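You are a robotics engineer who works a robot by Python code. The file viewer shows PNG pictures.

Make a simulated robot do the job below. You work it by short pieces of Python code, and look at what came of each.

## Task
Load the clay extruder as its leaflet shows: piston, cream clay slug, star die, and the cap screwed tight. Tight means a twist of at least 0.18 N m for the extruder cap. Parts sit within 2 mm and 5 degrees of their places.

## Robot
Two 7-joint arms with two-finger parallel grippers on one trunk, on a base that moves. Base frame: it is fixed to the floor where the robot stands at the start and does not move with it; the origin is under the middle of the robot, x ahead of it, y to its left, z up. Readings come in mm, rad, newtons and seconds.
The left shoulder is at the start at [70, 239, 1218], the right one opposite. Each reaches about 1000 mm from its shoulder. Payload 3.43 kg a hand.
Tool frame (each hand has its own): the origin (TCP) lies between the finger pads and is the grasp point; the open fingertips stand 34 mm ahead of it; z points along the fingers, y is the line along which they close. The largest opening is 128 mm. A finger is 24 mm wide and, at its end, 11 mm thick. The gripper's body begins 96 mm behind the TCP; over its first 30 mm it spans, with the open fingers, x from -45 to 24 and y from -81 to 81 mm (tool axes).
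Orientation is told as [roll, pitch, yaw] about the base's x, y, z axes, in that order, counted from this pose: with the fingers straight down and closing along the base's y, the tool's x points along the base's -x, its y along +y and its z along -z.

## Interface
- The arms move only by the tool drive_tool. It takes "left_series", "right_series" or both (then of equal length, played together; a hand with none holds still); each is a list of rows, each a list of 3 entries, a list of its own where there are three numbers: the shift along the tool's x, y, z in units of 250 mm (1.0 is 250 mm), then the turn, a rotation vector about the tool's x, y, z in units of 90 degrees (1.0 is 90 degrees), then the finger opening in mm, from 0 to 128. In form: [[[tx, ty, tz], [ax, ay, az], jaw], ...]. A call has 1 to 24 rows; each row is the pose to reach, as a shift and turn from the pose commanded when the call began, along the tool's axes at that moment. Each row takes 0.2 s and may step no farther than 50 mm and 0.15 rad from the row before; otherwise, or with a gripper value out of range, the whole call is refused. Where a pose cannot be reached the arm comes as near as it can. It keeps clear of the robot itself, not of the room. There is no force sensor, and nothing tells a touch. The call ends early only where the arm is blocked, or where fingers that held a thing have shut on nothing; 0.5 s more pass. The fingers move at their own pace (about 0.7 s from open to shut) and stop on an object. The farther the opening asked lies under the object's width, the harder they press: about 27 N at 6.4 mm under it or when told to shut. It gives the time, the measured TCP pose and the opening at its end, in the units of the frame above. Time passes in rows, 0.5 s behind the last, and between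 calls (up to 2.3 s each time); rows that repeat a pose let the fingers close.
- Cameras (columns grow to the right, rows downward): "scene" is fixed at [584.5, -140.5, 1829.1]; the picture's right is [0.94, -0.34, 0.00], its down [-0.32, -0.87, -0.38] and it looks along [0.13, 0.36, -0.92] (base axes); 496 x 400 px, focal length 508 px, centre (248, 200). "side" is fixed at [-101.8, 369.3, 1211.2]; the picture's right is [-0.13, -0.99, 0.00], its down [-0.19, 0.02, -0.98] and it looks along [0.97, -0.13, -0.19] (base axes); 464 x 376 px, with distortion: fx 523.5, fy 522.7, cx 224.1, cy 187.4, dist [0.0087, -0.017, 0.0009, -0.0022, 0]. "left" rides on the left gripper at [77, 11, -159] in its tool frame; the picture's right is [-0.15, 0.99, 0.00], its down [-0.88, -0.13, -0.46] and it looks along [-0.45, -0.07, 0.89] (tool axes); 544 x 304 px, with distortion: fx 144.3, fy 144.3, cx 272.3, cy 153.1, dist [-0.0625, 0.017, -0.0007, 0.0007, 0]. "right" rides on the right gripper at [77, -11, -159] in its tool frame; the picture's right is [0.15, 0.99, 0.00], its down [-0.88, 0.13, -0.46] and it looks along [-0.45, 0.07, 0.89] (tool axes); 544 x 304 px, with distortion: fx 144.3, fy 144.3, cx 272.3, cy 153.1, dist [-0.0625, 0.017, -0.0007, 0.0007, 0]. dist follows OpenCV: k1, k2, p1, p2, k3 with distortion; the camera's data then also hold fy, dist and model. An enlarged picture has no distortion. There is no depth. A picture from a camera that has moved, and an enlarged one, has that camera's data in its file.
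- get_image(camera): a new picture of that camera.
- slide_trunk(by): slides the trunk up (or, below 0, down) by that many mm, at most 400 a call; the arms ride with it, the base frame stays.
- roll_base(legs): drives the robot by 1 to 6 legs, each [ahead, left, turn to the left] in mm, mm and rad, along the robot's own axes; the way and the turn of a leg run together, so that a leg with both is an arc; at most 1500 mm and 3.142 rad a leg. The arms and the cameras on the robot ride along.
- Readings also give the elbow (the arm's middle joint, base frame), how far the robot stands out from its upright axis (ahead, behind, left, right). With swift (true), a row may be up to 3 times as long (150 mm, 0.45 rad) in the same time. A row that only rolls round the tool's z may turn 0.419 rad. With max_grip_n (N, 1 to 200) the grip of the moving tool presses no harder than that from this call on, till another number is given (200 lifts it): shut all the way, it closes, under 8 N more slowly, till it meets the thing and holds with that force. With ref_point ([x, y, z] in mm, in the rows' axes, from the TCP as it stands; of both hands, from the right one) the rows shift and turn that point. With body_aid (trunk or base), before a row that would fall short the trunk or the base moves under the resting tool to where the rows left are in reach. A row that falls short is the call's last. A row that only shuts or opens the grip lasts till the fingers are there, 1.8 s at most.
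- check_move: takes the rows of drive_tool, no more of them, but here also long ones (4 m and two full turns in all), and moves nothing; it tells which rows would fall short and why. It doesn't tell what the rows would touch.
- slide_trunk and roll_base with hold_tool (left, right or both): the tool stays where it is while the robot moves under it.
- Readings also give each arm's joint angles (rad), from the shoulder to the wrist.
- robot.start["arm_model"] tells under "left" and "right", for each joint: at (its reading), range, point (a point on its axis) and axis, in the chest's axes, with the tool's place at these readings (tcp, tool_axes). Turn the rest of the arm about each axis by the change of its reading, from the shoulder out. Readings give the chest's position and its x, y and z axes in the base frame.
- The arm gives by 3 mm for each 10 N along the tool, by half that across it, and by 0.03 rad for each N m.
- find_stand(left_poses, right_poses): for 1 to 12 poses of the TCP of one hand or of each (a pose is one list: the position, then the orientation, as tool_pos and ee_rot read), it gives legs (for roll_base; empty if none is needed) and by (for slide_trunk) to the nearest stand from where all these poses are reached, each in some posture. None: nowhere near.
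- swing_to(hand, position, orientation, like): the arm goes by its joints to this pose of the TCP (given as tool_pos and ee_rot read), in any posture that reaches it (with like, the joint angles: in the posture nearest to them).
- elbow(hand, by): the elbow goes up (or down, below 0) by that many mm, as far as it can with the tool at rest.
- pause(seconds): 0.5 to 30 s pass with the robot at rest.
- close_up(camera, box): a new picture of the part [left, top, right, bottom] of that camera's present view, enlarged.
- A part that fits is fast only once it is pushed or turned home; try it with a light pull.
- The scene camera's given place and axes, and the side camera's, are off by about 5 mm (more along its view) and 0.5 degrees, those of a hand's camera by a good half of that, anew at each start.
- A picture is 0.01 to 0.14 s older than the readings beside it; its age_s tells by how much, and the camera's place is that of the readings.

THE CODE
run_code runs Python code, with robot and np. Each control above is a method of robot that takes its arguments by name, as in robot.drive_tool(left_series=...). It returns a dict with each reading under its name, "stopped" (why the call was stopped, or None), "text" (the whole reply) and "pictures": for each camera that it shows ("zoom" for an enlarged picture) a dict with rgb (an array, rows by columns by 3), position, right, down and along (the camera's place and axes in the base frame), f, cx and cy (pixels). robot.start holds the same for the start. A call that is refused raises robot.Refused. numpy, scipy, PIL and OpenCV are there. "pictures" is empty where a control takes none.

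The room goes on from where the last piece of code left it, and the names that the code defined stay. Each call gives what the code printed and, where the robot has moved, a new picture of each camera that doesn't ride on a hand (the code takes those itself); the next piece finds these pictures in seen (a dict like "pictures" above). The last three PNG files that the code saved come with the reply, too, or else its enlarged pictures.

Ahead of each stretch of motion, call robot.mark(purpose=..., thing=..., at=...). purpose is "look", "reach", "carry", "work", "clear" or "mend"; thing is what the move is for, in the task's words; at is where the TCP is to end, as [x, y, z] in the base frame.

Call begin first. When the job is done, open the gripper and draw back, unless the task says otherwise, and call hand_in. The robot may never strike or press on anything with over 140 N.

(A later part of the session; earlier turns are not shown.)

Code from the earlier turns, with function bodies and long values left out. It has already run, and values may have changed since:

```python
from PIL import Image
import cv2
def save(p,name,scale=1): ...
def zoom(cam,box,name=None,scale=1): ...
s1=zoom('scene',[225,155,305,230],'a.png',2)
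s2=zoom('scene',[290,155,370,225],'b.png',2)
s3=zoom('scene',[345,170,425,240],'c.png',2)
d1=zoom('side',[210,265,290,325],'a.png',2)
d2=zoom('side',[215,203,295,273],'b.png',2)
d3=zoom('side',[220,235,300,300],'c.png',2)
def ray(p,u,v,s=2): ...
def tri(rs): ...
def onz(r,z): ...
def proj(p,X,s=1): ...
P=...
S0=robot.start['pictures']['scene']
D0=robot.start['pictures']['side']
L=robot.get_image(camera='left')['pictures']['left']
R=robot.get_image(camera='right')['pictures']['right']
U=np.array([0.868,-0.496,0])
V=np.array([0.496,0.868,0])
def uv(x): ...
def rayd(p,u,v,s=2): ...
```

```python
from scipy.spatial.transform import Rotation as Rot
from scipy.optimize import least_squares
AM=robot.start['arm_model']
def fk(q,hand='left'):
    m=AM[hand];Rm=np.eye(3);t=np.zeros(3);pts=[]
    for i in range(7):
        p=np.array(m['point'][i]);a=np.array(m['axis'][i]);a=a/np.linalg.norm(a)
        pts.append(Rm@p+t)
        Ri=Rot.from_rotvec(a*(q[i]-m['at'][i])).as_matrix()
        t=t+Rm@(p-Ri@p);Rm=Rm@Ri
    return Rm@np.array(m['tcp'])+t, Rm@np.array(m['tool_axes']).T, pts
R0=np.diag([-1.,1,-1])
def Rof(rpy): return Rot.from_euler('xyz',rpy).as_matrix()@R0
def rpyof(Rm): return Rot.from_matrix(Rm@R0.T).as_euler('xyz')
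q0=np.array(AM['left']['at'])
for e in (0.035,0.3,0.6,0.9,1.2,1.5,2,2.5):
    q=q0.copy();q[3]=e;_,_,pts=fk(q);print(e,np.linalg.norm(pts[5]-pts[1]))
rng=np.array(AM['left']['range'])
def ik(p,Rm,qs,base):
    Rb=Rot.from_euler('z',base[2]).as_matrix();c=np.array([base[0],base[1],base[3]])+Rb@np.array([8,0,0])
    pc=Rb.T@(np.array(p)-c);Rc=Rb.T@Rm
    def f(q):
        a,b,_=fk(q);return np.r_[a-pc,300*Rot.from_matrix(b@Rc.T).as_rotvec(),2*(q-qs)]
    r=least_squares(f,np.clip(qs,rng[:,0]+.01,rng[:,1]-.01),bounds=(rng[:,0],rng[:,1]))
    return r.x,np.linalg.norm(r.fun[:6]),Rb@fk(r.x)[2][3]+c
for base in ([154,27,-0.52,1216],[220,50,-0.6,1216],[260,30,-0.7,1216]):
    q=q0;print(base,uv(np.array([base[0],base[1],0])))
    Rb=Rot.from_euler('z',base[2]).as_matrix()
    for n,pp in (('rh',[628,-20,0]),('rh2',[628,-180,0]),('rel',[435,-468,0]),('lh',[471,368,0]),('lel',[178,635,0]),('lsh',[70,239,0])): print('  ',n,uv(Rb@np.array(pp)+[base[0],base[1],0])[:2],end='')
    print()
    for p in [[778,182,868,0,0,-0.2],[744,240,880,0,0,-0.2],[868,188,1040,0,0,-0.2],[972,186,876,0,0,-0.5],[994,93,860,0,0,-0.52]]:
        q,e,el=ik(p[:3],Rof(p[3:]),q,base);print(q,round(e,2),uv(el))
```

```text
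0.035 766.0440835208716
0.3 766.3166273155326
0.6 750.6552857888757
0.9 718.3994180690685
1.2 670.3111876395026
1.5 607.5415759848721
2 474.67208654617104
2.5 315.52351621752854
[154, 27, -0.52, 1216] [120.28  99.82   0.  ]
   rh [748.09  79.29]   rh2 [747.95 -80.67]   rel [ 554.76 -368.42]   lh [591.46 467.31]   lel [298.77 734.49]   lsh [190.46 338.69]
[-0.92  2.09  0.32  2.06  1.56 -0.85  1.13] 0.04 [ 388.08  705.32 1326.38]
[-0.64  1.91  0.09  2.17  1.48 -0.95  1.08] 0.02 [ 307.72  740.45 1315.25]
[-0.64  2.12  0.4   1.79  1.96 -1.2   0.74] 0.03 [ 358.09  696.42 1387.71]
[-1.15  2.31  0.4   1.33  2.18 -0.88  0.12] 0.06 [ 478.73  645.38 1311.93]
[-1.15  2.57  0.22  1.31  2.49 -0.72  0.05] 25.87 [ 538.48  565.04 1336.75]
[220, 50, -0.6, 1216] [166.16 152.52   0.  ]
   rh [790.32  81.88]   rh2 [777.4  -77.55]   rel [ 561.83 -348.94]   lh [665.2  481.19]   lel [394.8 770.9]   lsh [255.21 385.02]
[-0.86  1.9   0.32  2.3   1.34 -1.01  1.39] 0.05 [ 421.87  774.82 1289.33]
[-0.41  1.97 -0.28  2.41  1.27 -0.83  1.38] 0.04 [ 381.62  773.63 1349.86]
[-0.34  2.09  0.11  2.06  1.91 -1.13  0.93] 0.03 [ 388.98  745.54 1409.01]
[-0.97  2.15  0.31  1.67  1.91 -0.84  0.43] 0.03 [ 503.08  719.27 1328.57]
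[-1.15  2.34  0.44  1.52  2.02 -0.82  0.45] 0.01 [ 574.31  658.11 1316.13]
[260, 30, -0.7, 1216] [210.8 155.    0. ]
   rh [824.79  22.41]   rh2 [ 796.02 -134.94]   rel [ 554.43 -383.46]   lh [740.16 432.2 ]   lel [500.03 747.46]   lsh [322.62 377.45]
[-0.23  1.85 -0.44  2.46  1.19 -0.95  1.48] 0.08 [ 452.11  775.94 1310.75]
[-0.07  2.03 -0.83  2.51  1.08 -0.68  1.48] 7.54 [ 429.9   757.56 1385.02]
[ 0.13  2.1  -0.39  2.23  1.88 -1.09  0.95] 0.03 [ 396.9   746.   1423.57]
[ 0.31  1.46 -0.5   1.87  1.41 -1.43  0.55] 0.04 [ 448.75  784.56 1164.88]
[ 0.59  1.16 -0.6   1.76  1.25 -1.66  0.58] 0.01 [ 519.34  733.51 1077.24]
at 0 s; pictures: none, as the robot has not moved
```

```python
def ikm(p,Rm,qs,base):
    Rb=Rot.from_euler('z',base[2]).as_matrix();c=np.array([base[0],base[1],base[3]])+Rb@np.array([8,0,0])
    pc=Rb.T@(np.array(p)-c);Rc=Rb.T@Rm
    def f(q):
        a,b,_=fk(q);m=np.minimum(q-rng[:,0],rng[:,1]-q)
        return np.r_[a-pc,300*Rot.from_matrix(b@Rc.T).as_rotvec(),1*(q-qs),10*np.maximum(0,0.3-m)]
    r=least_squares(f,np.clip(qs,rng[:,0]+.01,rng[:,1]-.01),bounds=(rng[:,0],rng[:,1]),max_nfev=60)
    q=r.x
    return q,np.linalg.norm(r.fun[:6]),Rb@fk(q)[2][3]+c,np.minimum(q-rng[:,0],rng[:,1]-q).min()
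for u0,v0,h in ((190,100,-0.56),(190,130,-0.6),(200,100,-0.65),(210,80,-0.7),(180,120,-0.7)):
    b=u0*U+v0*V;base=[b[0],b[1],h,1216];q=q0;print(u0,v0,np.array(base))
    Rb=Rot.from_euler('z',base[2]).as_matrix()
    for n,pp in (('rh',[628,-20,0]),('rel',[435,-468,0]),('lh',[471,368,0]),('lel',[178,635,0]),('lsh',[70,239,0])): print('  ',n,uv(Rb@np.array(pp)+[base[0],base[1],0])[:2],end='')
    print()
    for p in [[778,182,868,0,0,-0.2],[744,240,880,0,0,-0.2],[868,188,1040,0,0,-0.2],[972,186,876,0,0,-0.5],[994,93,860,0,0,-0.52]]:
        q,e,el,m=ikm(p[:3],Rof(p[3:]),q,base);print(q,round(e,2),uv(el),round(m,2))
```

```text
190 100 [ 214.52   -7.44   -0.56 1216.  ]
   rh [816.38  54.32]   rel [ 605.3 -385.3]   lh [675.39 448.3 ]   lel [393.62 726.97]   lsh [269.57 335.82]
[-0.69  1.77  0.19  2.27  1.36 -1.09  1.2 ] 0.03 [ 371.84  750.21 1266.03] 0.25
[-0.27  2.01 -0.48  2.35  1.33 -0.74  1.19] 0.06 [ 361.54  726.27 1370.62] 0.16
[-0.25  2.11 -0.03  2.02  1.95 -1.09  0.77] 0.01 [ 373.47  699.83 1420.29] 0.46
[-0.91  2.23  0.1   1.62  2.12 -0.72  0.21] 0.03 [ 516.18  661.52 1354.22] 0.24
[-1.1   2.37  0.29  1.51  2.16 -0.74  0.28] 0.1 [ 578.4   614.22 1332.61] 0.05
190 130 [ 229.4   18.6   -0.6 1216. ]
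   rh [814.05  59.29]   rel [ 585.56 -371.54]   lh [688.94 458.59]   lel [418.53 748.3 ]   lsh [278.94 362.43]
[-0.7   1.74  0.21  2.33  1.31 -1.12  1.3 ] 0.05 [ 391.91  774.89 1257.66] 0.18
[-0.85  1.29  0.63  2.42  1.27 -1.56  1.06] 0.08 [ 257.83  781.59 1130.48] 0.09
[-0.71  1.68  0.81  2.09  1.69 -1.62  0.99] 0.0 [ 377.96  778.58 1254.97] 0.39
[-0.9   2.08  0.25  1.7   1.87 -0.85  0.42] 0.03 [ 500.13  715.22 1326.55] 0.25
[-1.07  2.35  0.28  1.58  2.09 -0.72  0.39] 0.09 [ 589.05  636.92 1338.04] 0.08
200 100 [ 223.2   -12.4    -0.65 1216.  ]
   rh [819.74  -1.8 ]   rel [ 570.   -420.67]   lh [714.73 403.26]   lel [459.15 706.12]   lsh [300.45 327.7 ]
[-0.23  1.9  -0.46  2.33  1.32 -0.85  1.26] 0.06 [ 413.66  725.71 1331.72] 0.19
[-0.09  2.07 -0.81  2.39  1.24 -0.61  1.25] 0.07 [ 392.86  705.42 1398.83] 0.12
[ 0.04  2.1  -0.35  2.08  1.94 -1.08  0.76] 0.01 [ 374.49  695.47 1425.37] 0.43
[-0.73  2.02  0.02  1.7   1.91 -0.81  0.32] 0.01 [ 502.38  688.39 1336.22] 0.42
[-0.98  2.28  0.12  1.61  2.15 -0.67  0.3 ] 0.05 [ 595.64  612.94 1348.93] 0.17
210 80 [ 221.96  -34.72   -0.7  1216.  ]
   rh [823.87 -52.64]   rel [ 553.51 -458.5 ]   lh [739.24 357.16]   lel [499.12 672.42]   lsh [321.7 302.4]
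[-0.85  1.13  0.72  2.33  1.24 -1.64  0.93] 0.05 [ 291.17  710.33 1090.56] 0.19
[-0.92  0.91  0.94  2.38  1.24 -1.78  0.73] 0.07 [ 211.36  682.38 1054.83] 0.14
[-0.9   1.37  1.19  2.09  1.6  -1.88  0.85] 0.06 [ 366.88  726.39 1172.84] 0.13
[-0.86  1.58  0.56  1.71  1.54 -1.28  0.35] 0.01 [ 436.34  716.01 1210.72] 0.29
[-0.91  2.06  0.18  1.63  1.92 -0.81  0.37] 0.03 [ 571.5   637.58 1319.94] 0.25
180 120 [ 215.76   14.88   -0.7  1216.  ]
   rh [793.89 -12.66]   rel [ 523.53 -418.53]   lh [709.26 397.13]   lel [469.13 712.39]   lsh [291.72 342.38]
[-0.22  1.9  -0.46  2.33  1.31 -0.85  1.31] 0.06 [ 423.79  734.45 1331.97] 0.18
[-0.09  2.07 -0.82  2.41  1.22 -0.61  1.32] 0.08 [ 401.58  715.82 1397.91] 0.11
[ 0.07  2.09 -0.38  2.09  1.93 -1.09  0.81] 0.01 [ 378.23  708.83 1422.76] 0.42
[ 0.4   1.4  -0.52  1.7   1.4  -1.48  0.42] 0.01 [ 430.33  742.97 1147.83] 0.53
[ 0.65  1.14 -0.62  1.6   1.24 -1.65  0.45] 0.0 [ 500.52  692.15 1078.53] 0.35
at 0 s; pictures: none, as the robot has not moved
```

```python
def box_at(cam,X,zf=6):
    p={'scene':S0,'side':D0}[cam];c=proj(p,X);h,w=p['rgb'].shape[:2]
    return [float(round(c[0]-w/zf/2)),float(round(c[1]-h/zf/2)),float(round(c[0]+w/zf/2)),float(round(c[1]+h/zf/2))]
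BX={}
REF={}
for n,X in {'barrel':[868,187.6,980],'die':[971.6,185.5,847],'cap':[993.7,93,835],'piston':[778,182,850],'slug':[743.5,239.6,860]}.items():
    for cam in ('scene','side'):
        BX[n,cam]=box_at(cam,X);REF[n,cam]=zoom(cam,BX[n,cam])
def crop(p,X,half=70,s=6,name=None,circles=(),pts=(),gain=1.0):
    c=np.round(proj(p,X)).astype(int);x0,y0=c[0]-half,c[1]-half
    im=Image.fromarray(np.clip(p['rgb'].astype(float)*gain,0,255).astype(np.uint8)).crop((x0,y0,x0+2*half,y0+2*half)).resize((2*half*s,2*half*s),Image.BICUBIC)
    a=np.array(im)
    for cc in circles:
        C,r=cc[0],cc[1];col=cc[2] if len(cc)>2 else (255,0,0)
        t=np.linspace(0,2*np.pi,48,endpoint=False)
        q=(proj(p,np.array(C)+r*np.c_[np.cos(t),np.sin(t),0*t])-[x0,y0])*s
        for w in q: cv2.circle(a,(int(w[0]),int(w[1])),1,col,-1)
    for X2 in pts:
        w=(proj(p,X2)-[x0,y0])*s;cv2.drawMarker(a,(int(w[0]),int(w[1])),(255,0,255),cv2.MARKER_CROSS,9,1)
    if name: Image.fromarray(a).save(name)
    return a,(x0,y0,s)
print(crop(REF['barrel','scene'],[868,187.6,973.7],60,7,'a.png',gain=1.6)[1])
print(crop(REF['barrel','side'],[868,187.6,973.7],60,7,'b.png',gain=1.6)[1])
print(crop(REF['die','scene'],[971.6,185.5,847],60,7,'c.png',gain=1.4)[1])
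```

```text
(np.int64(185), np.int64(150), 7)
(np.int64(170), np.int64(150), 7)
(np.int64(187), np.int64(140), 7)
at 0 s; pictures: a.png, b.png, c.png
```

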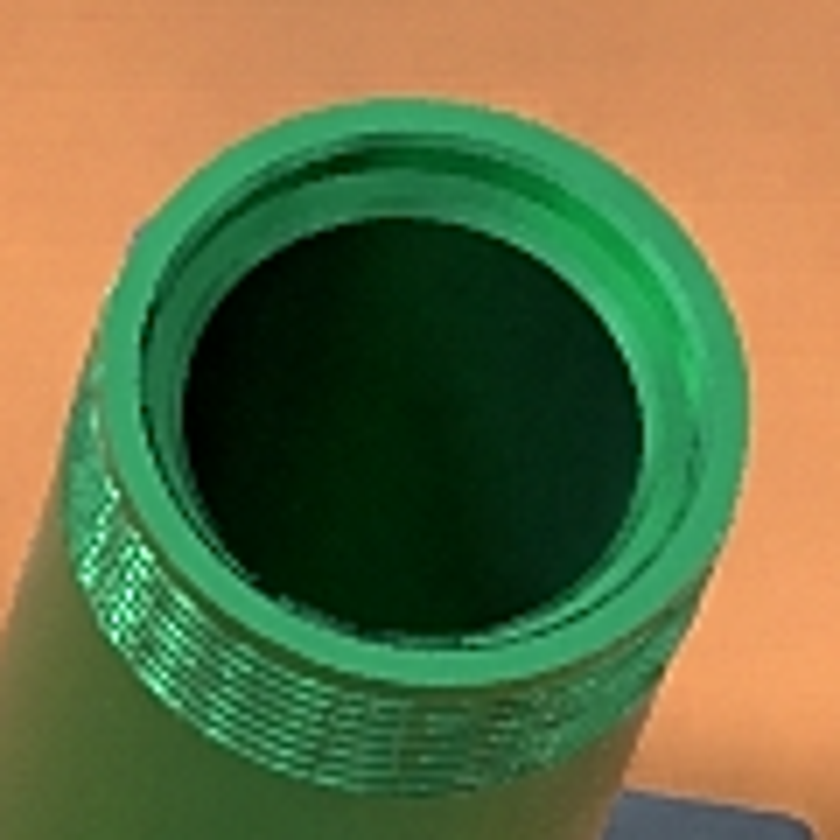

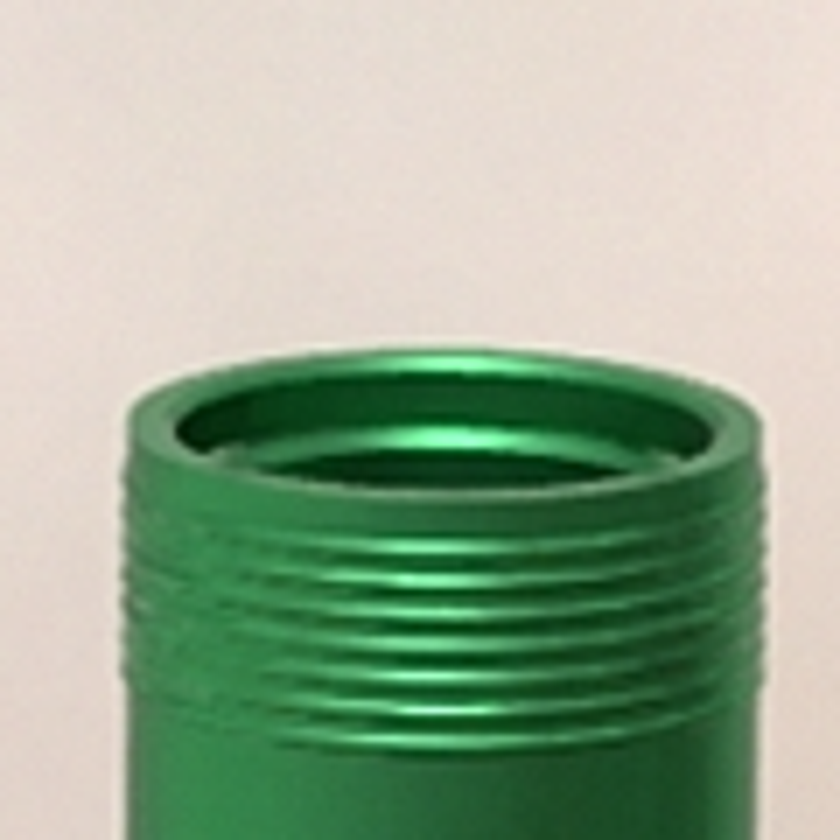

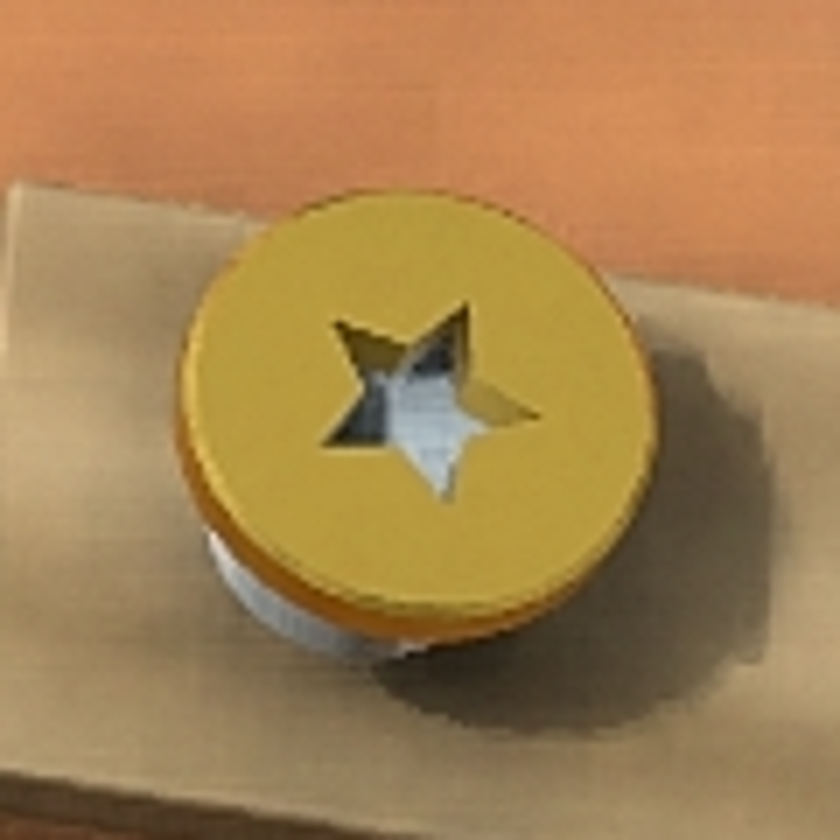

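```python
from scipy.ndimage import map_coordinates, gaussian_filter1d
def samp(p,q):
    im=p['rgb'].astype(float)
    return np.stack([map_coordinates(im[...,k],[q[...,1]-.5,q[...,0]-.5],order=1,mode='nearest') for k in range(3)],-1)
def edges(p,q,n,w=4):
    s=np.arange(-w,w+.01,.1)
    pr=samp(p,q[:,None,:]+n[:,None,:]*s[None,:,None])
    g=np.linalg.norm(gaussian_filter1d(pr,6,axis=1,order=1),axis=-1)
    i=g.argmax(1);return q+n*s[i][:,None],g.max(1)*10
def circ_pts(p,C,r,a0,a1,n=30):
    # angle 0 = far side from the camera, 180 = near side; 90 = picture's right
    f=np.array(C)-p['position'];f[2]=0;f/=np.linalg.norm(f);g=np.array([f[1],-f[0],0])
    t=np.radians(np.linspace(a0,a1,n));d=np.cos(t)[:,None]*f+np.sin(t)[:,None]*g
    d2=np.cos(t+.01)[:,None]*f+np.sin(t+.01)[:,None]*g
    q=proj(p,np.array(C)+r*d);tg=proj(p,np.array(C)+r*d2)-q;tg/=np.linalg.norm(tg,axis=1)[:,None]
    return q,np.c_[tg[:,1],-tg[:,0]]
def fit_circle(p,C,r,arcs,fixr=False,w=4):
    C=np.array(C,float)
    for it in range(3):
        E=[]
        for a0,a1 in arcs:
            q,n=circ_pts(p,C,r,a0,a1,max(5,int(abs(a1-a0)/4)));e,g=edges(p,q,n,w if it==0 else 2);E+=list(e)
        W=np.array([onz(ray(p,*e,1),C[2])[:2] for e in E])
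        f=lambda x:np.linalg.norm(W-x[:2],axis=1)-(r if fixr else x[2])
        o=least_squares(f,[C[0],C[1],r],loss='soft_l1',f_scale=.1);C[:2]=o.x[:2]
        if not fixr:r=o.x[2]
    return C,round(r,2),round(float(np.std(o.fun)),2)
def fit_sides(p,C,r,z0,z1,w=5):
    # silhouette of an upright cylinder: sideways shift (toward the picture's right), radius, lean
    C=np.array(C,float);f=C-p['position'];f[2]=0;f/=np.linalg.norm(f);g=np.array([f[1],-f[0],0]);out=[]
    zs=np.linspace(z0,z1,25)
    for sg in (-1,1):
        X=np.array([[C[0],C[1],z] for z in zs])+sg*r*g;q=proj(p,X);tg=proj(p,X+[0,0,1])-q;tg/=np.linalg.norm(tg,axis=1)[:,None]
        e,_=edges(p,q,np.c_[tg[:,1],-tg[:,0]],w);l=[]
        for k in e:
            o,d=ray(p,*k,1);x=o+d*((C-o)@f)/(d@f);l.append((x-C)@g)
        out.append(np.array(l))
    m=(out[0]+out[1])/2
    return np.array([(np.median(out[0])+np.median(out[1]))/2,(np.median(out[1])-np.median(out[0]))/2,np.degrees(np.polyfit(zs,m,1)[0])]),g
def cr(p,off,u,v): return ray(p,off[0]+u/off[2],off[1]+v/off[2],1)
p=REF['barrel','scene'];c=onz(cr(p,(185,150,7),428,392),973.7)
print('barrel scene',fit_circle(p,c,14.5,[(-180,180)]))
print('bore',fit_circle(p,onz(cr(p,(185,150,7),413,428),971),10.2,[(-120,120)]))
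print('barrel side',fit_sides(REF['barrel','side'],[868,187.6,973],14.5,925,955,8))
print('barrel sides scene',fit_sides(p,c,14.5,925,955,4))
print('die',fit_circle(REF['die','scene'],onz(cr(REF['die','scene'],(187,140,7),420,402),847),12,[(-85,85)]))
for n,X in (('piston',[778,181.85,840]),('slug',[743.5,239.6,845]),('cap',[993.7,93,835])):
    a,o1=crop(REF[n,'scene'],X,80,4,gain=1.4);b,o2=crop(REF[n,'side'],X,80,4,gain=1.6);print(n,o1,o2)
    Image.fromarray(np.hstack([a,b])).save(n+'.png')
```

```text
barrel scene (array([868.59, 188.76, 973.7 ]), np.float64(14.47), 0.14)
bore (array([868.31, 188.4 , 971.  ]), np.float64(10.27), 0.09)
barrel side (array([ 1.25, 14.47, -0.11]), array([-0.18, -0.98,  0.  ]))
barrel sides scene (array([-0.19, 14.42, -0.75]), array([ 0.76, -0.65,  0.  ]))
die (array([971.85, 186.26, 847.  ]), np.float64(11.82), 0.2)
piston (np.int64(166), np.int64(131), 4) (np.int64(152), np.int64(142), 4)
slug (np.int64(168), np.int64(135), 4) (np.int64(152), np.int64(158), 4)
cap (np.int64(169), np.int64(118), 4) (np.int64(151), np.int64(111), 4)
at 0 s; pictures: piston.png, slug.png, cap.png
```

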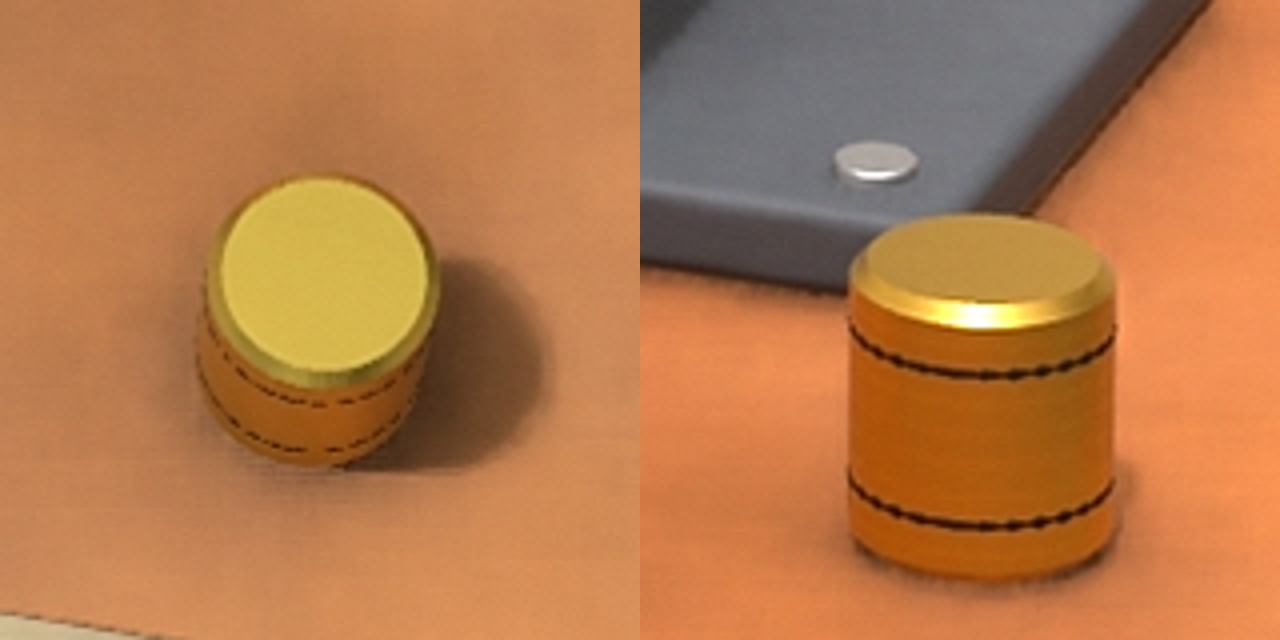

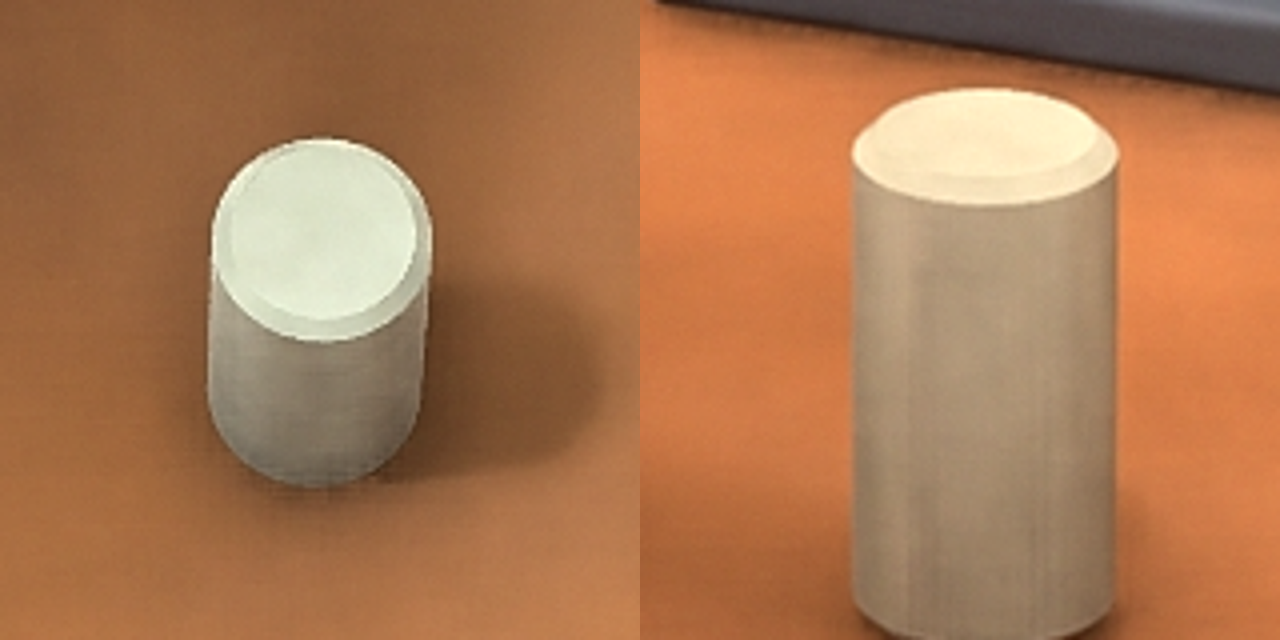

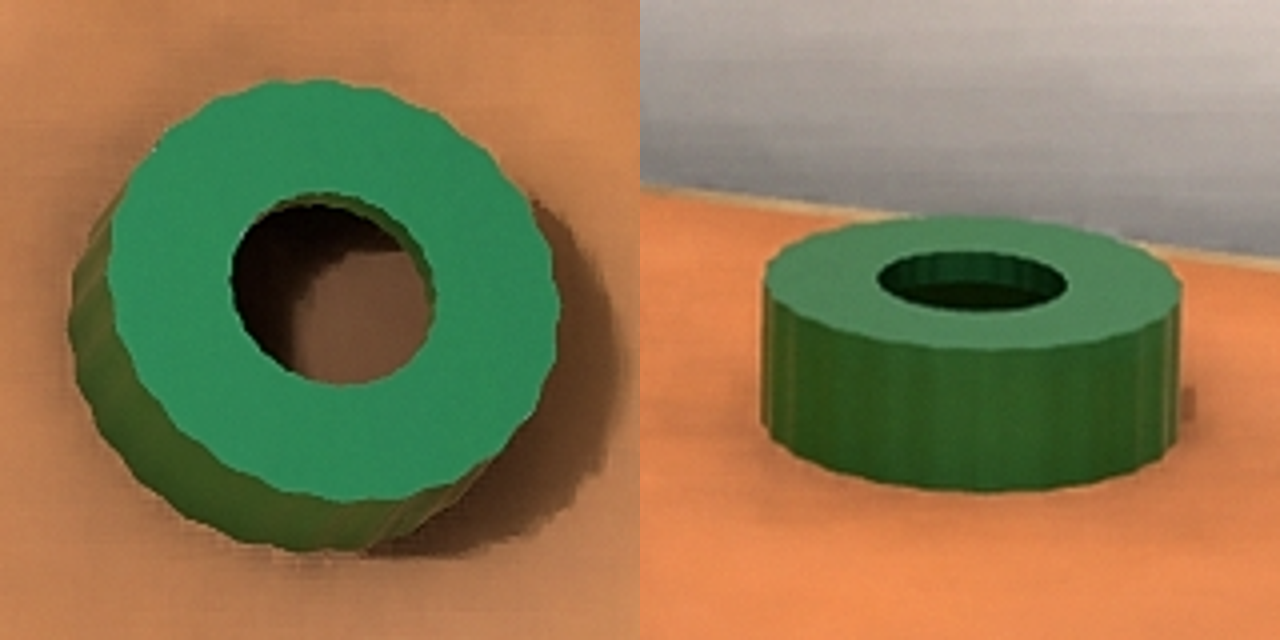

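```python
robot.mark(purpose='reach',thing='piston',at=[799,-10,1227])
r=robot.roll_base(legs=[[201.5,54.1,-0.66]])
print(r['text']);last=r
```

```text
clock: 2.7
left_tool_pos: [808.3, -21.9, 1229.0]
left_ee_rot: [-0.002, 0.004, -0.671]
left_opening: 128.1
left_joint angles: [-0.276, 2.313, 0.499, 1.963, 2.274, -1.412, 0.628]
left_elbow: [687.5, 297.5, 1501.3]
right_tool_pos: [601.0, -454.3, 1205.6]
right_ee_rot: [0.0, 0.003, -0.671]
right_opening: 128.2
right_joint angles: [1.993, 0.461, -1.573, 1.655, -1.176, 1.723, -1.918]
right_elbow: [300.1, -599.1, 1381.7]
trunk travel left (down, up): [-698.0, 242.0]
robot x, y, heading: [211.5, -16.0, -0.674]
stands out: [630.0, 299.0, 634.0, 467.0]
chest position: [214.9, -17.8, 1217.8]
chest axes: [[0.7827, -0.6224, -0.0043], [0.6224, 0.7827, -0.0009], [0.0039, -0.002, 1.0]]
at 3 s; pictures: scene, side
```

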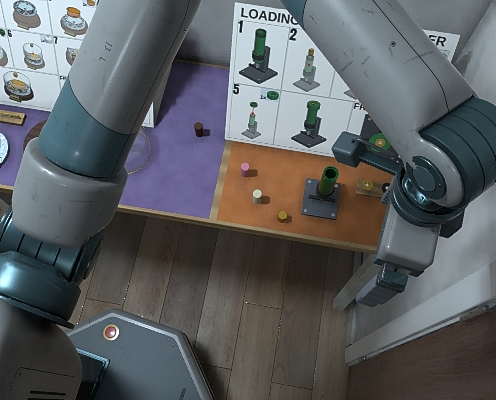

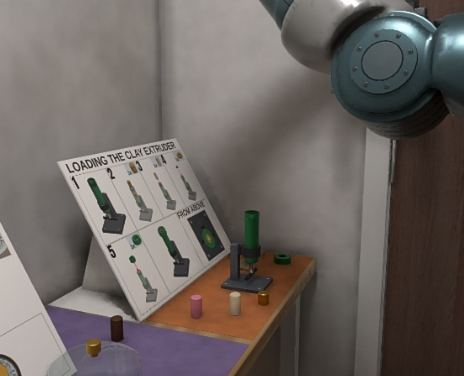

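```python
from scipy.interpolate import BSpline
ST={'p':np.array(last['left_tool_pos'],float),'rpy':np.array([0,0,-0.671]),'jaw':128.}
LOG=[]
def rows_of(poses):
    Rc=Rof(ST['rpy']);out=[]
    for p,rpy,j in poses:
        t=Rc.T@(np.array(p)-ST['p'])/250;a=Rot.from_matrix(Rc.T@Rof(rpy)).as_rotvec()/(np.pi/2)
        out.append([[float(x) for x in t],[float(x) for x in a],float(j)])
    return out
def path(ctrl,rpy=None,jaw=None,n=None,vmax=42,wmax=0.135,rot=(0,1),jw=(0,0.8),nmin=3):
    Pn=np.array([ST['p']]+[np.array(c,float) for c in ctrl]);k=min(3,len(Pn)-1)
    kn=np.r_[[0]*k,np.linspace(0,1,len(Pn)-k+1),[1]*k];Q=BSpline(kn,Pn,k)(np.linspace(0,1,400))
    s=np.r_[0,np.cumsum(np.linalg.norm(np.diff(Q,axis=0),axis=1))];Lg=s[-1];s=s/Lg if Lg>1e-9 else np.linspace(0,1,400)
    r0=ST['rpy'];r1=r0 if rpy is None else np.array(rpy,float);j0=ST['jaw'];j1=j0 if jaw is None else jaw
    for N in ([n] if n else range(nmin,25)):
        tt=np.linspace(0,1,1001);vel=np.minimum(1,np.minimum(tt/.25,(1-tt)/.35));cs=np.cumsum(vel);cs/=cs[-1]
        t=np.arange(1,N+1)/N;e=np.interp(t,tt,cs)
        ps=np.stack([np.interp(e,s,Q[:,i]) for i in range(3)],1)
        fr=np.clip((e-rot[0])/(rot[1]-rot[0]),0,1);fj=np.clip((e-jw[0])/(jw[1]-jw[0]),0,1)
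        st=np.linalg.norm(np.diff(np.vstack([ST['p'],ps]),axis=0),axis=1).max();sr=np.diff(np.r_[0,fr]).max()*np.linalg.norm(r1-r0)
        if st<=vmax and sr<=wmax:break
    return [(ps[i],r0+(r1-r0)*fr[i],j0+(j1-j0)*fj[i]) for i in range(N)]
def show(r):
    print('t',r['clock'],'stopped',r['stopped'],'| pos',r['left_tool_pos'],'rot',r['left_ee_rot'],'open',r['left_opening'],'\n   cmd',ST['p'],np.round(ST['rpy'],4).tolist(),'q',r['left_joint angles'],'elbow uv',uv(np.array(r['left_elbow'])),'chest',r['chest position'])
def go(poses,**kw):
    global last
    r=robot.drive_tool(left_series=rows_of(poses),**kw);last=r
    ST['p']=np.array(poses[-1][0],float);ST['rpy']=np.array(poses[-1][1],float);ST['jaw']=poses[-1][2]
    LOG.append((dict(ST),{k:v for k,v in r.items() if k!='pictures'}));show(r)
    if r['stopped']:print(r['text'])
    return r
def check(poses): print(robot.check_move(left_series=rows_of(poses))['text'])
pl=path([[785,150,1130],[778,182,1000],[778,182,906]],rpy=[0,0,0],jaw=44,rot=(0,.85))
print(len(pl));check(pl)
```

```text
14
every row is in reach
at 3 s; pictures: scene, side
```

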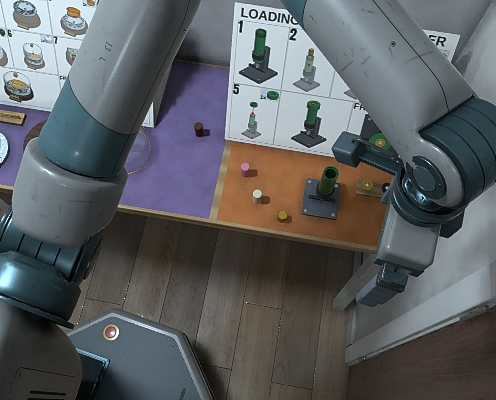

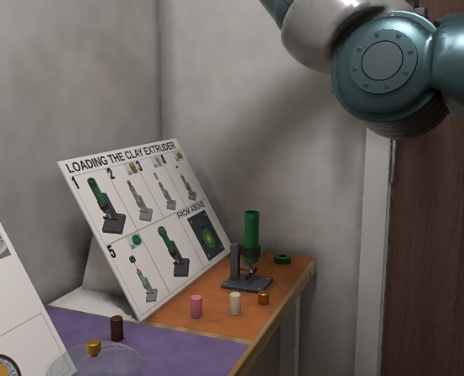

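```python
robot.mark(purpose='reach',thing='piston',at=[778,182,906])
go(pl)
def hand_zoom(X,zf=4):
    h=robot.get_image(camera='left')['pictures']['left'];c=proj(h,X)
    return zoom('left',[float(c[0]-272/zf),float(c[1]-152/zf),float(c[0]+272/zf),float(c[1]+152/zf)])
def look(X,zf=3.5):
    return zoom('scene',box_at('scene',X)),zoom('side',box_at('side',X)),hand_zoom(X,zf)
A1=look([778,182,858]);rd1=last
for p,n in zip(A1,'abc'):save(p,n+'.png',2)
print({k:(v if k!='rgb' else v.shape) for k,v in A1[2].items()})
```

```text
t 6.5 stopped None | pos [776.7, 183.4, 908.0] rot [-0.001, 0.007, 0.0] open 44.0 
   cmd [778. 182. 906.] [0.0, 0.0, 0.0] q [0.316, 1.84, -0.784, 2.328, 1.449, -1.065, 1.314] elbow uv [ 352.23  730.01 1310.3 ] chest [212.8, -18.7, 1217.9]
{'position': array([ 700.5,  193.8, 1067.6]), 'right': array([ 0.15,  0.99, -0.  ]), 'down': array([ 0.88, -0.13,  0.45]), 'along': array([ 0.45, -0.07, -0.89]), 'f': 492.2, 'cx': 272.3, 'cy': 209.3, 'age_s': 0.079, 'rgb': (307, 544, 3)}
at 6 s; pictures: scene, side, a.png, b.png, c.png
```

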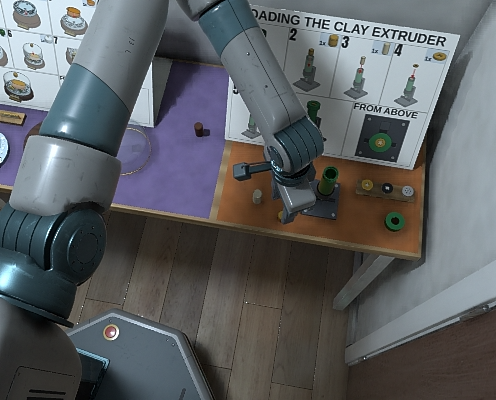

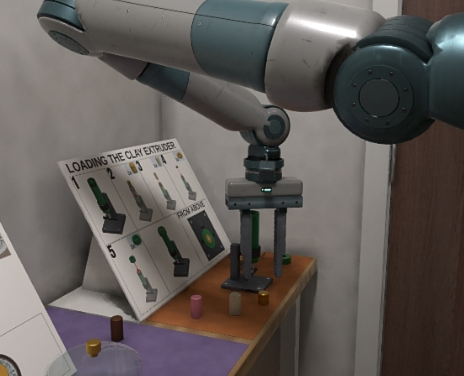

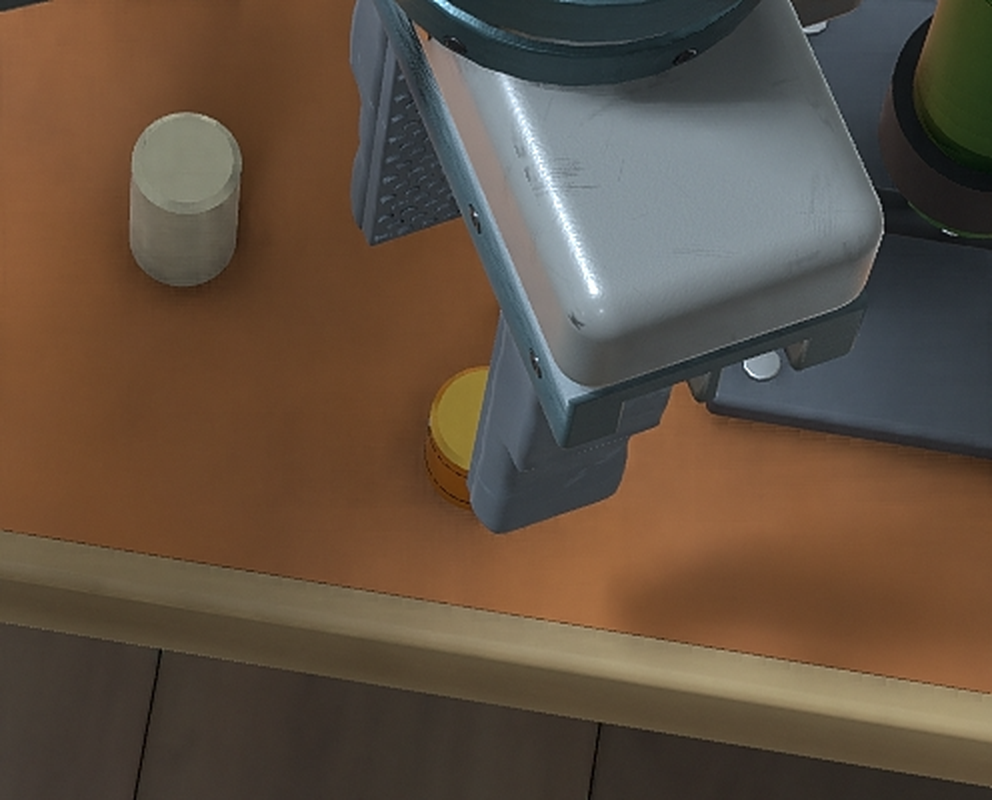

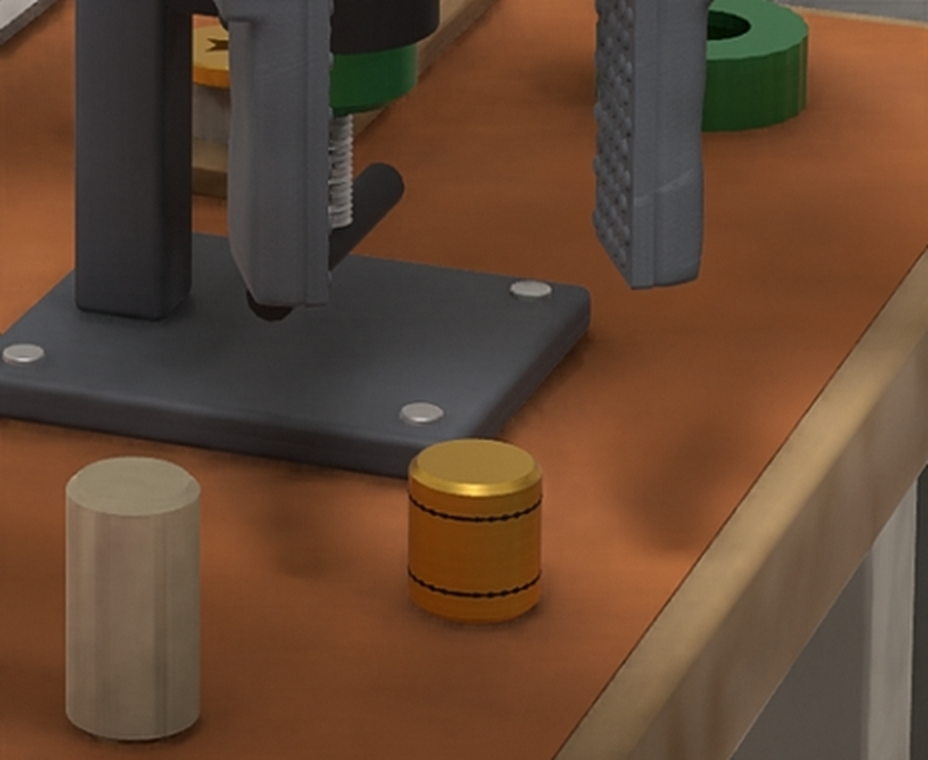

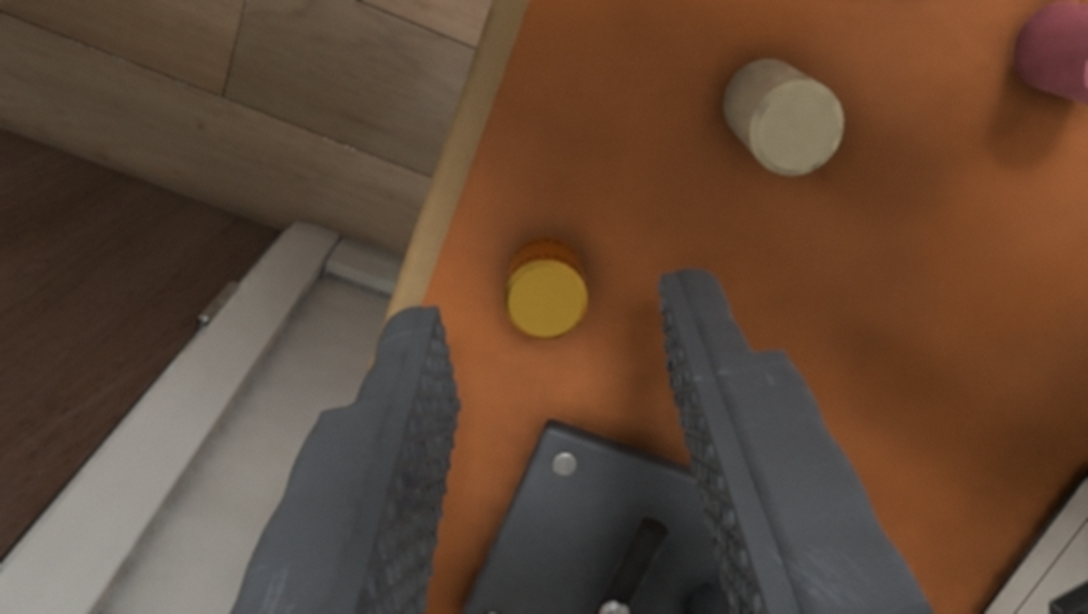

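```python
Rm=Rof(rd1['left_ee_rot']);tp=np.array(rd1['left_tool_pos'])
cP=tp+Rm@[12,22,34];cM=tp+Rm@[12,-22,34]
print(cP,cM)
print(tri([ray(A1[0],371,246),ray(A1[1],327,304),ray(A1[2],661,277)]),tri([ray(A1[0],371,246),ray(A1[1],327,304)]))
print(tri([ray(A1[1],632,288),ray(A1[2],437,308)]))
print('piston',tri(P['piston']+[ray(A1[2],547,298)]))
print('slug',tri(P['slug']+[ray(A1[2],797,129)]))
print(crop(A1[0],(cP+cM)/2,110,4,'a.png',pts=[cP,cM],gain=1.7)[1])
print(crop(A1[1],(cP+cM)/2,130,4,'b.png',pts=[cP,cM],gain=1.9)[1])
print(crop(A1[2],(cP+cM)/2,110,4,'c.png',pts=[cP,cM],gain=1.7)[1])
H1=zoom('left',[170,70,400,200]);
```

```text
[764.46 205.37 874.06] [764.46 161.37 874.11]
(array([765.85, 207.31, 877.  ]), [np.float64(1.9187416889142606), np.float64(2.1026990868409374), np.float64(1.4544393958782984)]) (array([764.57, 207.37, 877.13]), [np.float64(1.7898084877040794), np.float64(1.7898084877040907)])
(array([767.82, 159.98, 875.15]), [np.float64(0.9321261315418924), np.float64(0.9321261315418544)])
piston (array([778.76, 181.97, 845.45]), [np.float64(1.7586774839240626), np.float64(2.259588214079846), np.float64(0.9442343170010543)])
slug (array([744.64, 239.45, 859.77]), [np.float64(2.2928271306997576), np.float64(2.1854268688429745), np.float64(1.1466355382579485)])
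(np.int64(100), np.int64(84), 4)
(np.int64(108), np.int64(25), 4)
(np.int64(161), np.int64(28), 4)
at 6 s; pictures: a.png, b.png, c.png
```

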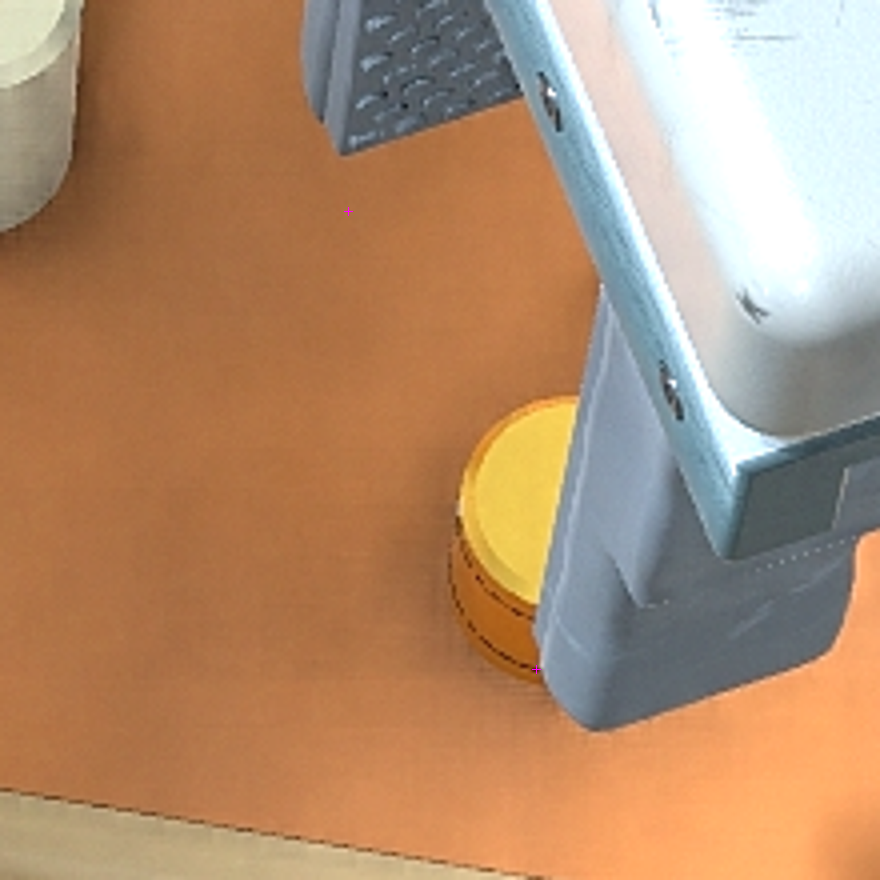

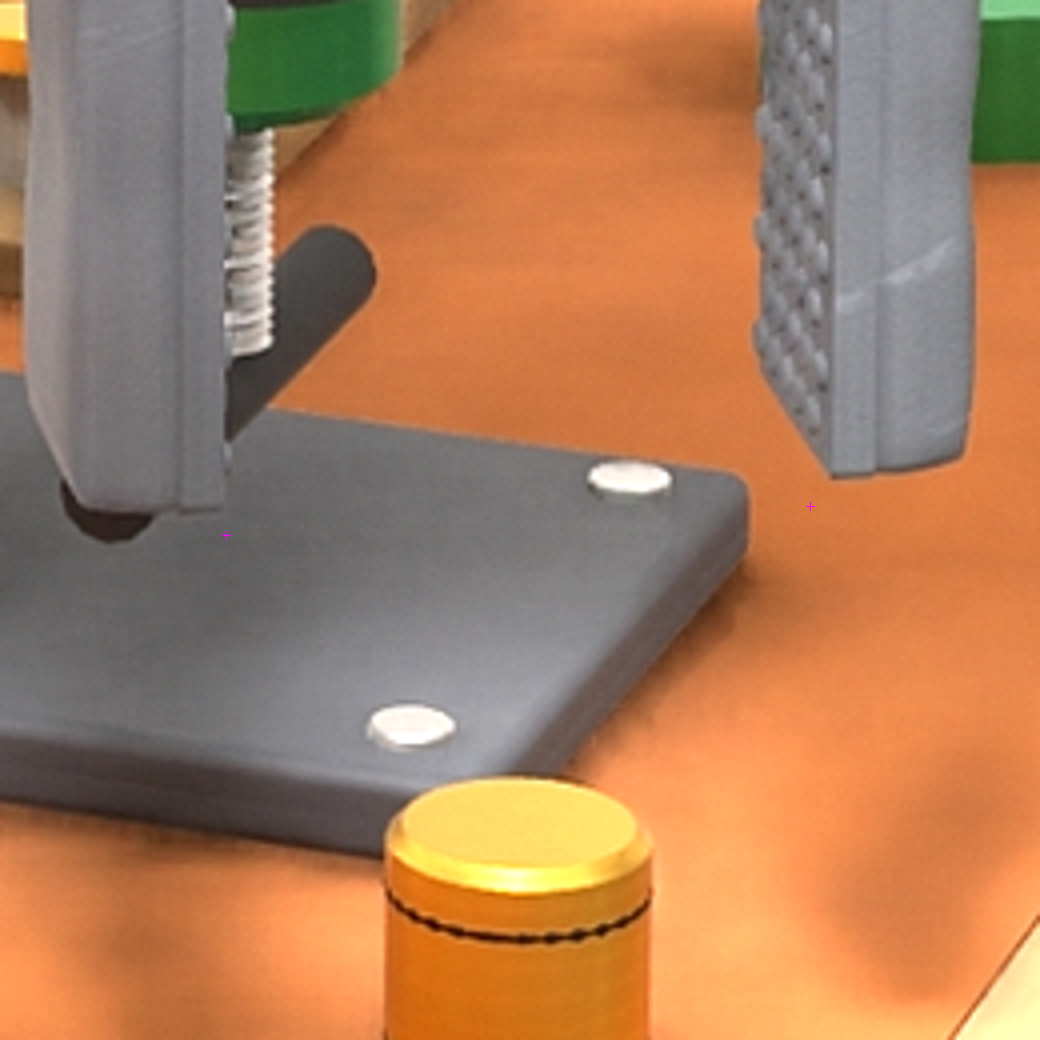

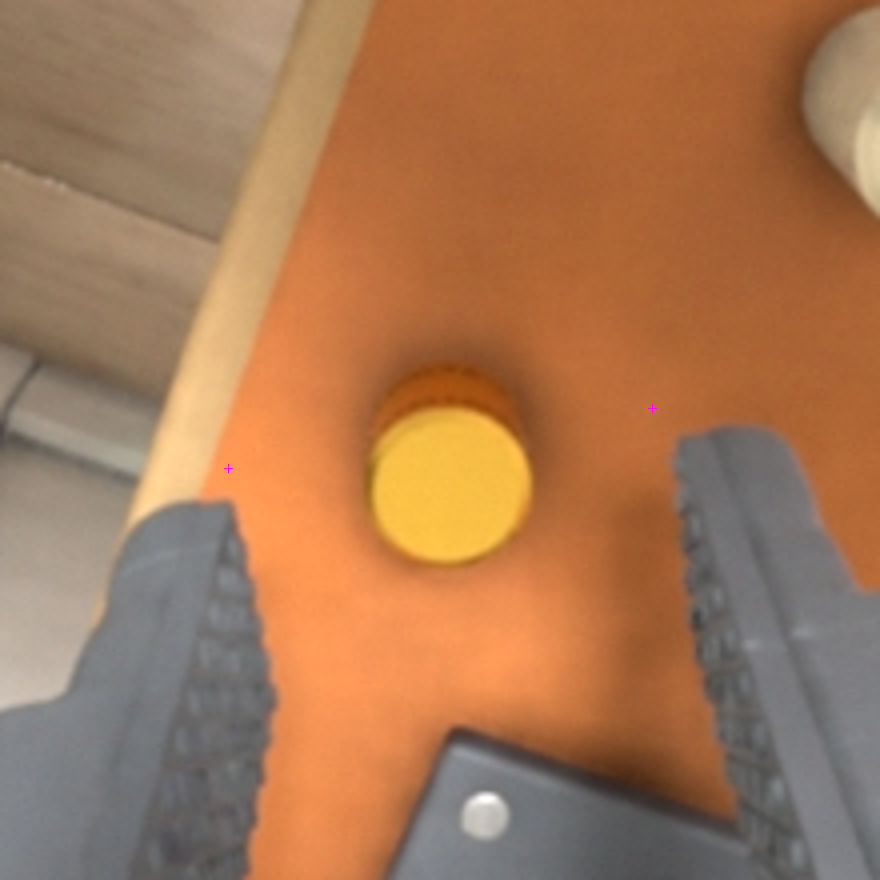

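```python
OBS=[]  # (cam, pose id, point name, normalised xy, sigma in mm)
POSE={}
def nrm(p,u,v): return np.array([(u-p['cx'])/p['f'],(v-p['cy'])/p.get('fy',p['f'])])
def ob(cam,pid,name,p,u,v,off=(0,0,2),sg=0.15): OBS.append((cam,pid,name,nrm(p,off[0]+u/off[2],off[1]+v/off[2]),sg))
def addpose(pid,r): POSE[pid]=(np.array(r['left_tool_pos'],float),Rof(r['left_ee_rot']),r['left_opening'])
def axes(p):
    M=np.array([p['right'],p['down'],p['along']]).T;u_,_,v_=np.linalg.svd(M);return u_@v_
CAM0={'scene':(np.array(s1['position']),axes(s1)),'side':(np.array(d1['position']),axes(d1))}
CAM0['left']=(Rm.T@(A1[2]['position']-tp),Rm.T@axes(A1[2]));print(CAM0['left'])
addpose(1,rd1)
ob('scene',0,'piston',REF['piston','scene'],325,275,(166,131,4));ob('side',0,'piston',REF['piston','side'],982-640,258,(152,142,4));ob('left',1,'piston',A1[2],450,487,(161,28,4))
ob('scene',0,'slug',REF['slug','scene'],323,229,(168,135,4));ob('side',0,'slug',REF['slug','side'],986-640,131,(152,158,4));ob('left',1,'slug',A1[2],798,130)
ob('scene',0,'cap',REF['cap','scene'],334,289,(169,118,4));ob('side',0,'cap',REF['cap','side'],973-640,281,(151,111,4))
q=proj(REF['barrel','scene'],[868.59,188.76,973.7]);ob('scene',0,'barrel',REF['barrel','scene'],q[0],q[1],(0,0,1),.08);ob('side',0,'barrel',REF['barrel','side'],446,425,(170,150,7),.08)
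ob('scene',0,'die',REF['die','scene'],421,397,(187,140,7));ob('side',0,'die',d3,270,266,sg=0.6)
for n,a,b in (('r1',(265,301),(185,243)),('r2',(218,632),(568,300)),('r3',(531,683),(673,182))): ob('scene',0,n,s2,*a);ob('side',0,n,d1,*b)
ob('left',1,'r2',A1[2],485,817,(161,28,4))
ob('scene',1,'fP',A1[0],342,156,(100,84,4));ob('side',1,'fP',A1[1],224,511,(108,25,4));ob('left',1,'fP',A1[2],677,436,(161,28,4),.25)
ob('side',1,'fM',A1[1],833,478,(108,25,4));ob('left',1,'fM',A1[2],231,499,(161,28,4),.25)
ob('side',1,'fMb',A1[1],763,371,(108,25,4),.4)
def ba(verbose=True):
    global CAM,PT,FP,POS2
    names=sorted({o[2] for o in OBS if o[2][0]!='f'});pids=sorted(POSE);cams=['scene','side','left']
    def campose(C,Ps,cam,pid):
        c,Rc=C[cam]
        if cam=='left': t,Rt=Ps[pid][:2];return t+Rt@c,Rt@Rc
        return c,Rc
    x0=[]
    for n in names:
        rs=[]
        for o in OBS:
            if o[2]==n:
                c,Rc=campose(CAM0,POSE,o[0],o[1]);d=Rc@np.r_[o[3],1];rs.append((c,d/np.linalg.norm(d)))
        x0+=list(tri(rs)[0])
    x0=np.r_[np.zeros(18+6*len(pids)),[11,1,34],x0]
    def un(x):
        C={c:(CAM0[c][0]+CAM0[c][1]@x[6*i:6*i+3],CAM0[c][1]@Rot.from_rotvec(x[6*i+3:6*i+6]/1000).as_matrix()) for i,c in enumerate(cams)}
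        k=18;Ps={}
        for pid in pids:
            Ps[pid]=(POSE[pid][0]+x[k:k+3],Rot.from_rotvec(x[k+3:k+6]/1000).as_matrix()@POSE[pid][1],POSE[pid][2]);k+=6
        return C,Ps,x[k:k+3],dict(zip(names,x[k+3:].reshape(-1,3)))
    def res(x):
        C,Ps,fp,pt=un(x);out=[]
        for cam,pid,n,m,sg in OBS:
            if n[0]=='f':
                t,Rt,op=Ps[pid];X=t+Rt@[fp[0]*(-1 if n.endswith('b') else 1),(op/2+fp[1])*(1 if n[1]=='P' else -1),fp[2]]
            else:X=pt[n]
            c,Rc=campose(C,Ps,cam,pid);d=Rc.T@(X-c);out+=list((d[:2]-m*d[2])/sg)
        out+=list(x[:18]/np.array([3,3,6,5,5,5]*2+[1.7,1.7,3,3,3,3]))
        out+=list(x[18:18+6*len(pids)]/np.array([.4,.4,.4,1.5,1.5,1.5]*len(pids)))
        out+=[(fp[0]-11)/2,(fp[1]-1)/1.5,(fp[2]-34)/.4]
        out+=[(pt['r1'][2]-pt['r2'][2])/.05,(pt['r3'][2]-pt['r2'][2])/.05,(pt['piston'][2]-22-pt['cap'][2]+14)/.25]
        return np.array(out)
    o=least_squares(res,x0,loss='soft_l1',f_scale=2);CAM,POS2,FP,PT=un(o.x)
    if verbose:
        print('cams',o.x[:18].reshape(3,6),'finger',FP);print({k:v for k,v in PT.items()})
        print('poses',o.x[18:18+6*len(pids)].reshape(-1,6))
        print('big res',[(ob_[:3],np.round(o.fun[2*i:2*i+2]*ob_[4],2)) for i,ob_ in enumerate(OBS) if np.abs(o.fun[2*i:2*i+2]).max()>1.3],o.fun[-3:])
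ba()
```

```text
(array([  77.32,   10.24, -159.07]), array([[-0.15, -0.88, -0.45],
       [ 0.99, -0.13, -0.07],
       [-0.  , -0.46,  0.89]]))
cams [[-0.95  1.39 -2.26 -2.36  1.5  -2.64]
 [-1.65 -1.65  3.06 -3.9   1.55  2.71]
 [-1.13 -1.94  1.06  2.65 -0.46 -1.14]] finger [11.36  0.94 33.97]
{'barrel': array([868.87, 186.47, 970.85]), 'cap': array([996.26,  91.7 , 834.81]), 'die': array([973.37, 184.42, 843.  ]), 'piston': array([778.61, 180.95, 842.72]), 'r1': array([864.45, 237.66, 829.8 ]), 'r2': array([830.7 , 178.43, 829.8 ]), 'r3': array([881.05, 149.65, 829.79]), 'slug': array([743.91, 238.44, 857.84])}
poses [[ 0.   -0.01 -0.03 -0.13  0.32  0.46]]
big res [(('scene', 0, 'piston'), array([-0.28, -0.1 ])), (('left', 1, 'piston'), array([-0.15,  0.31]))] [ 0.04 -0.11 -0.39]
at 6 s; pictures: none, as the robot has not moved
```

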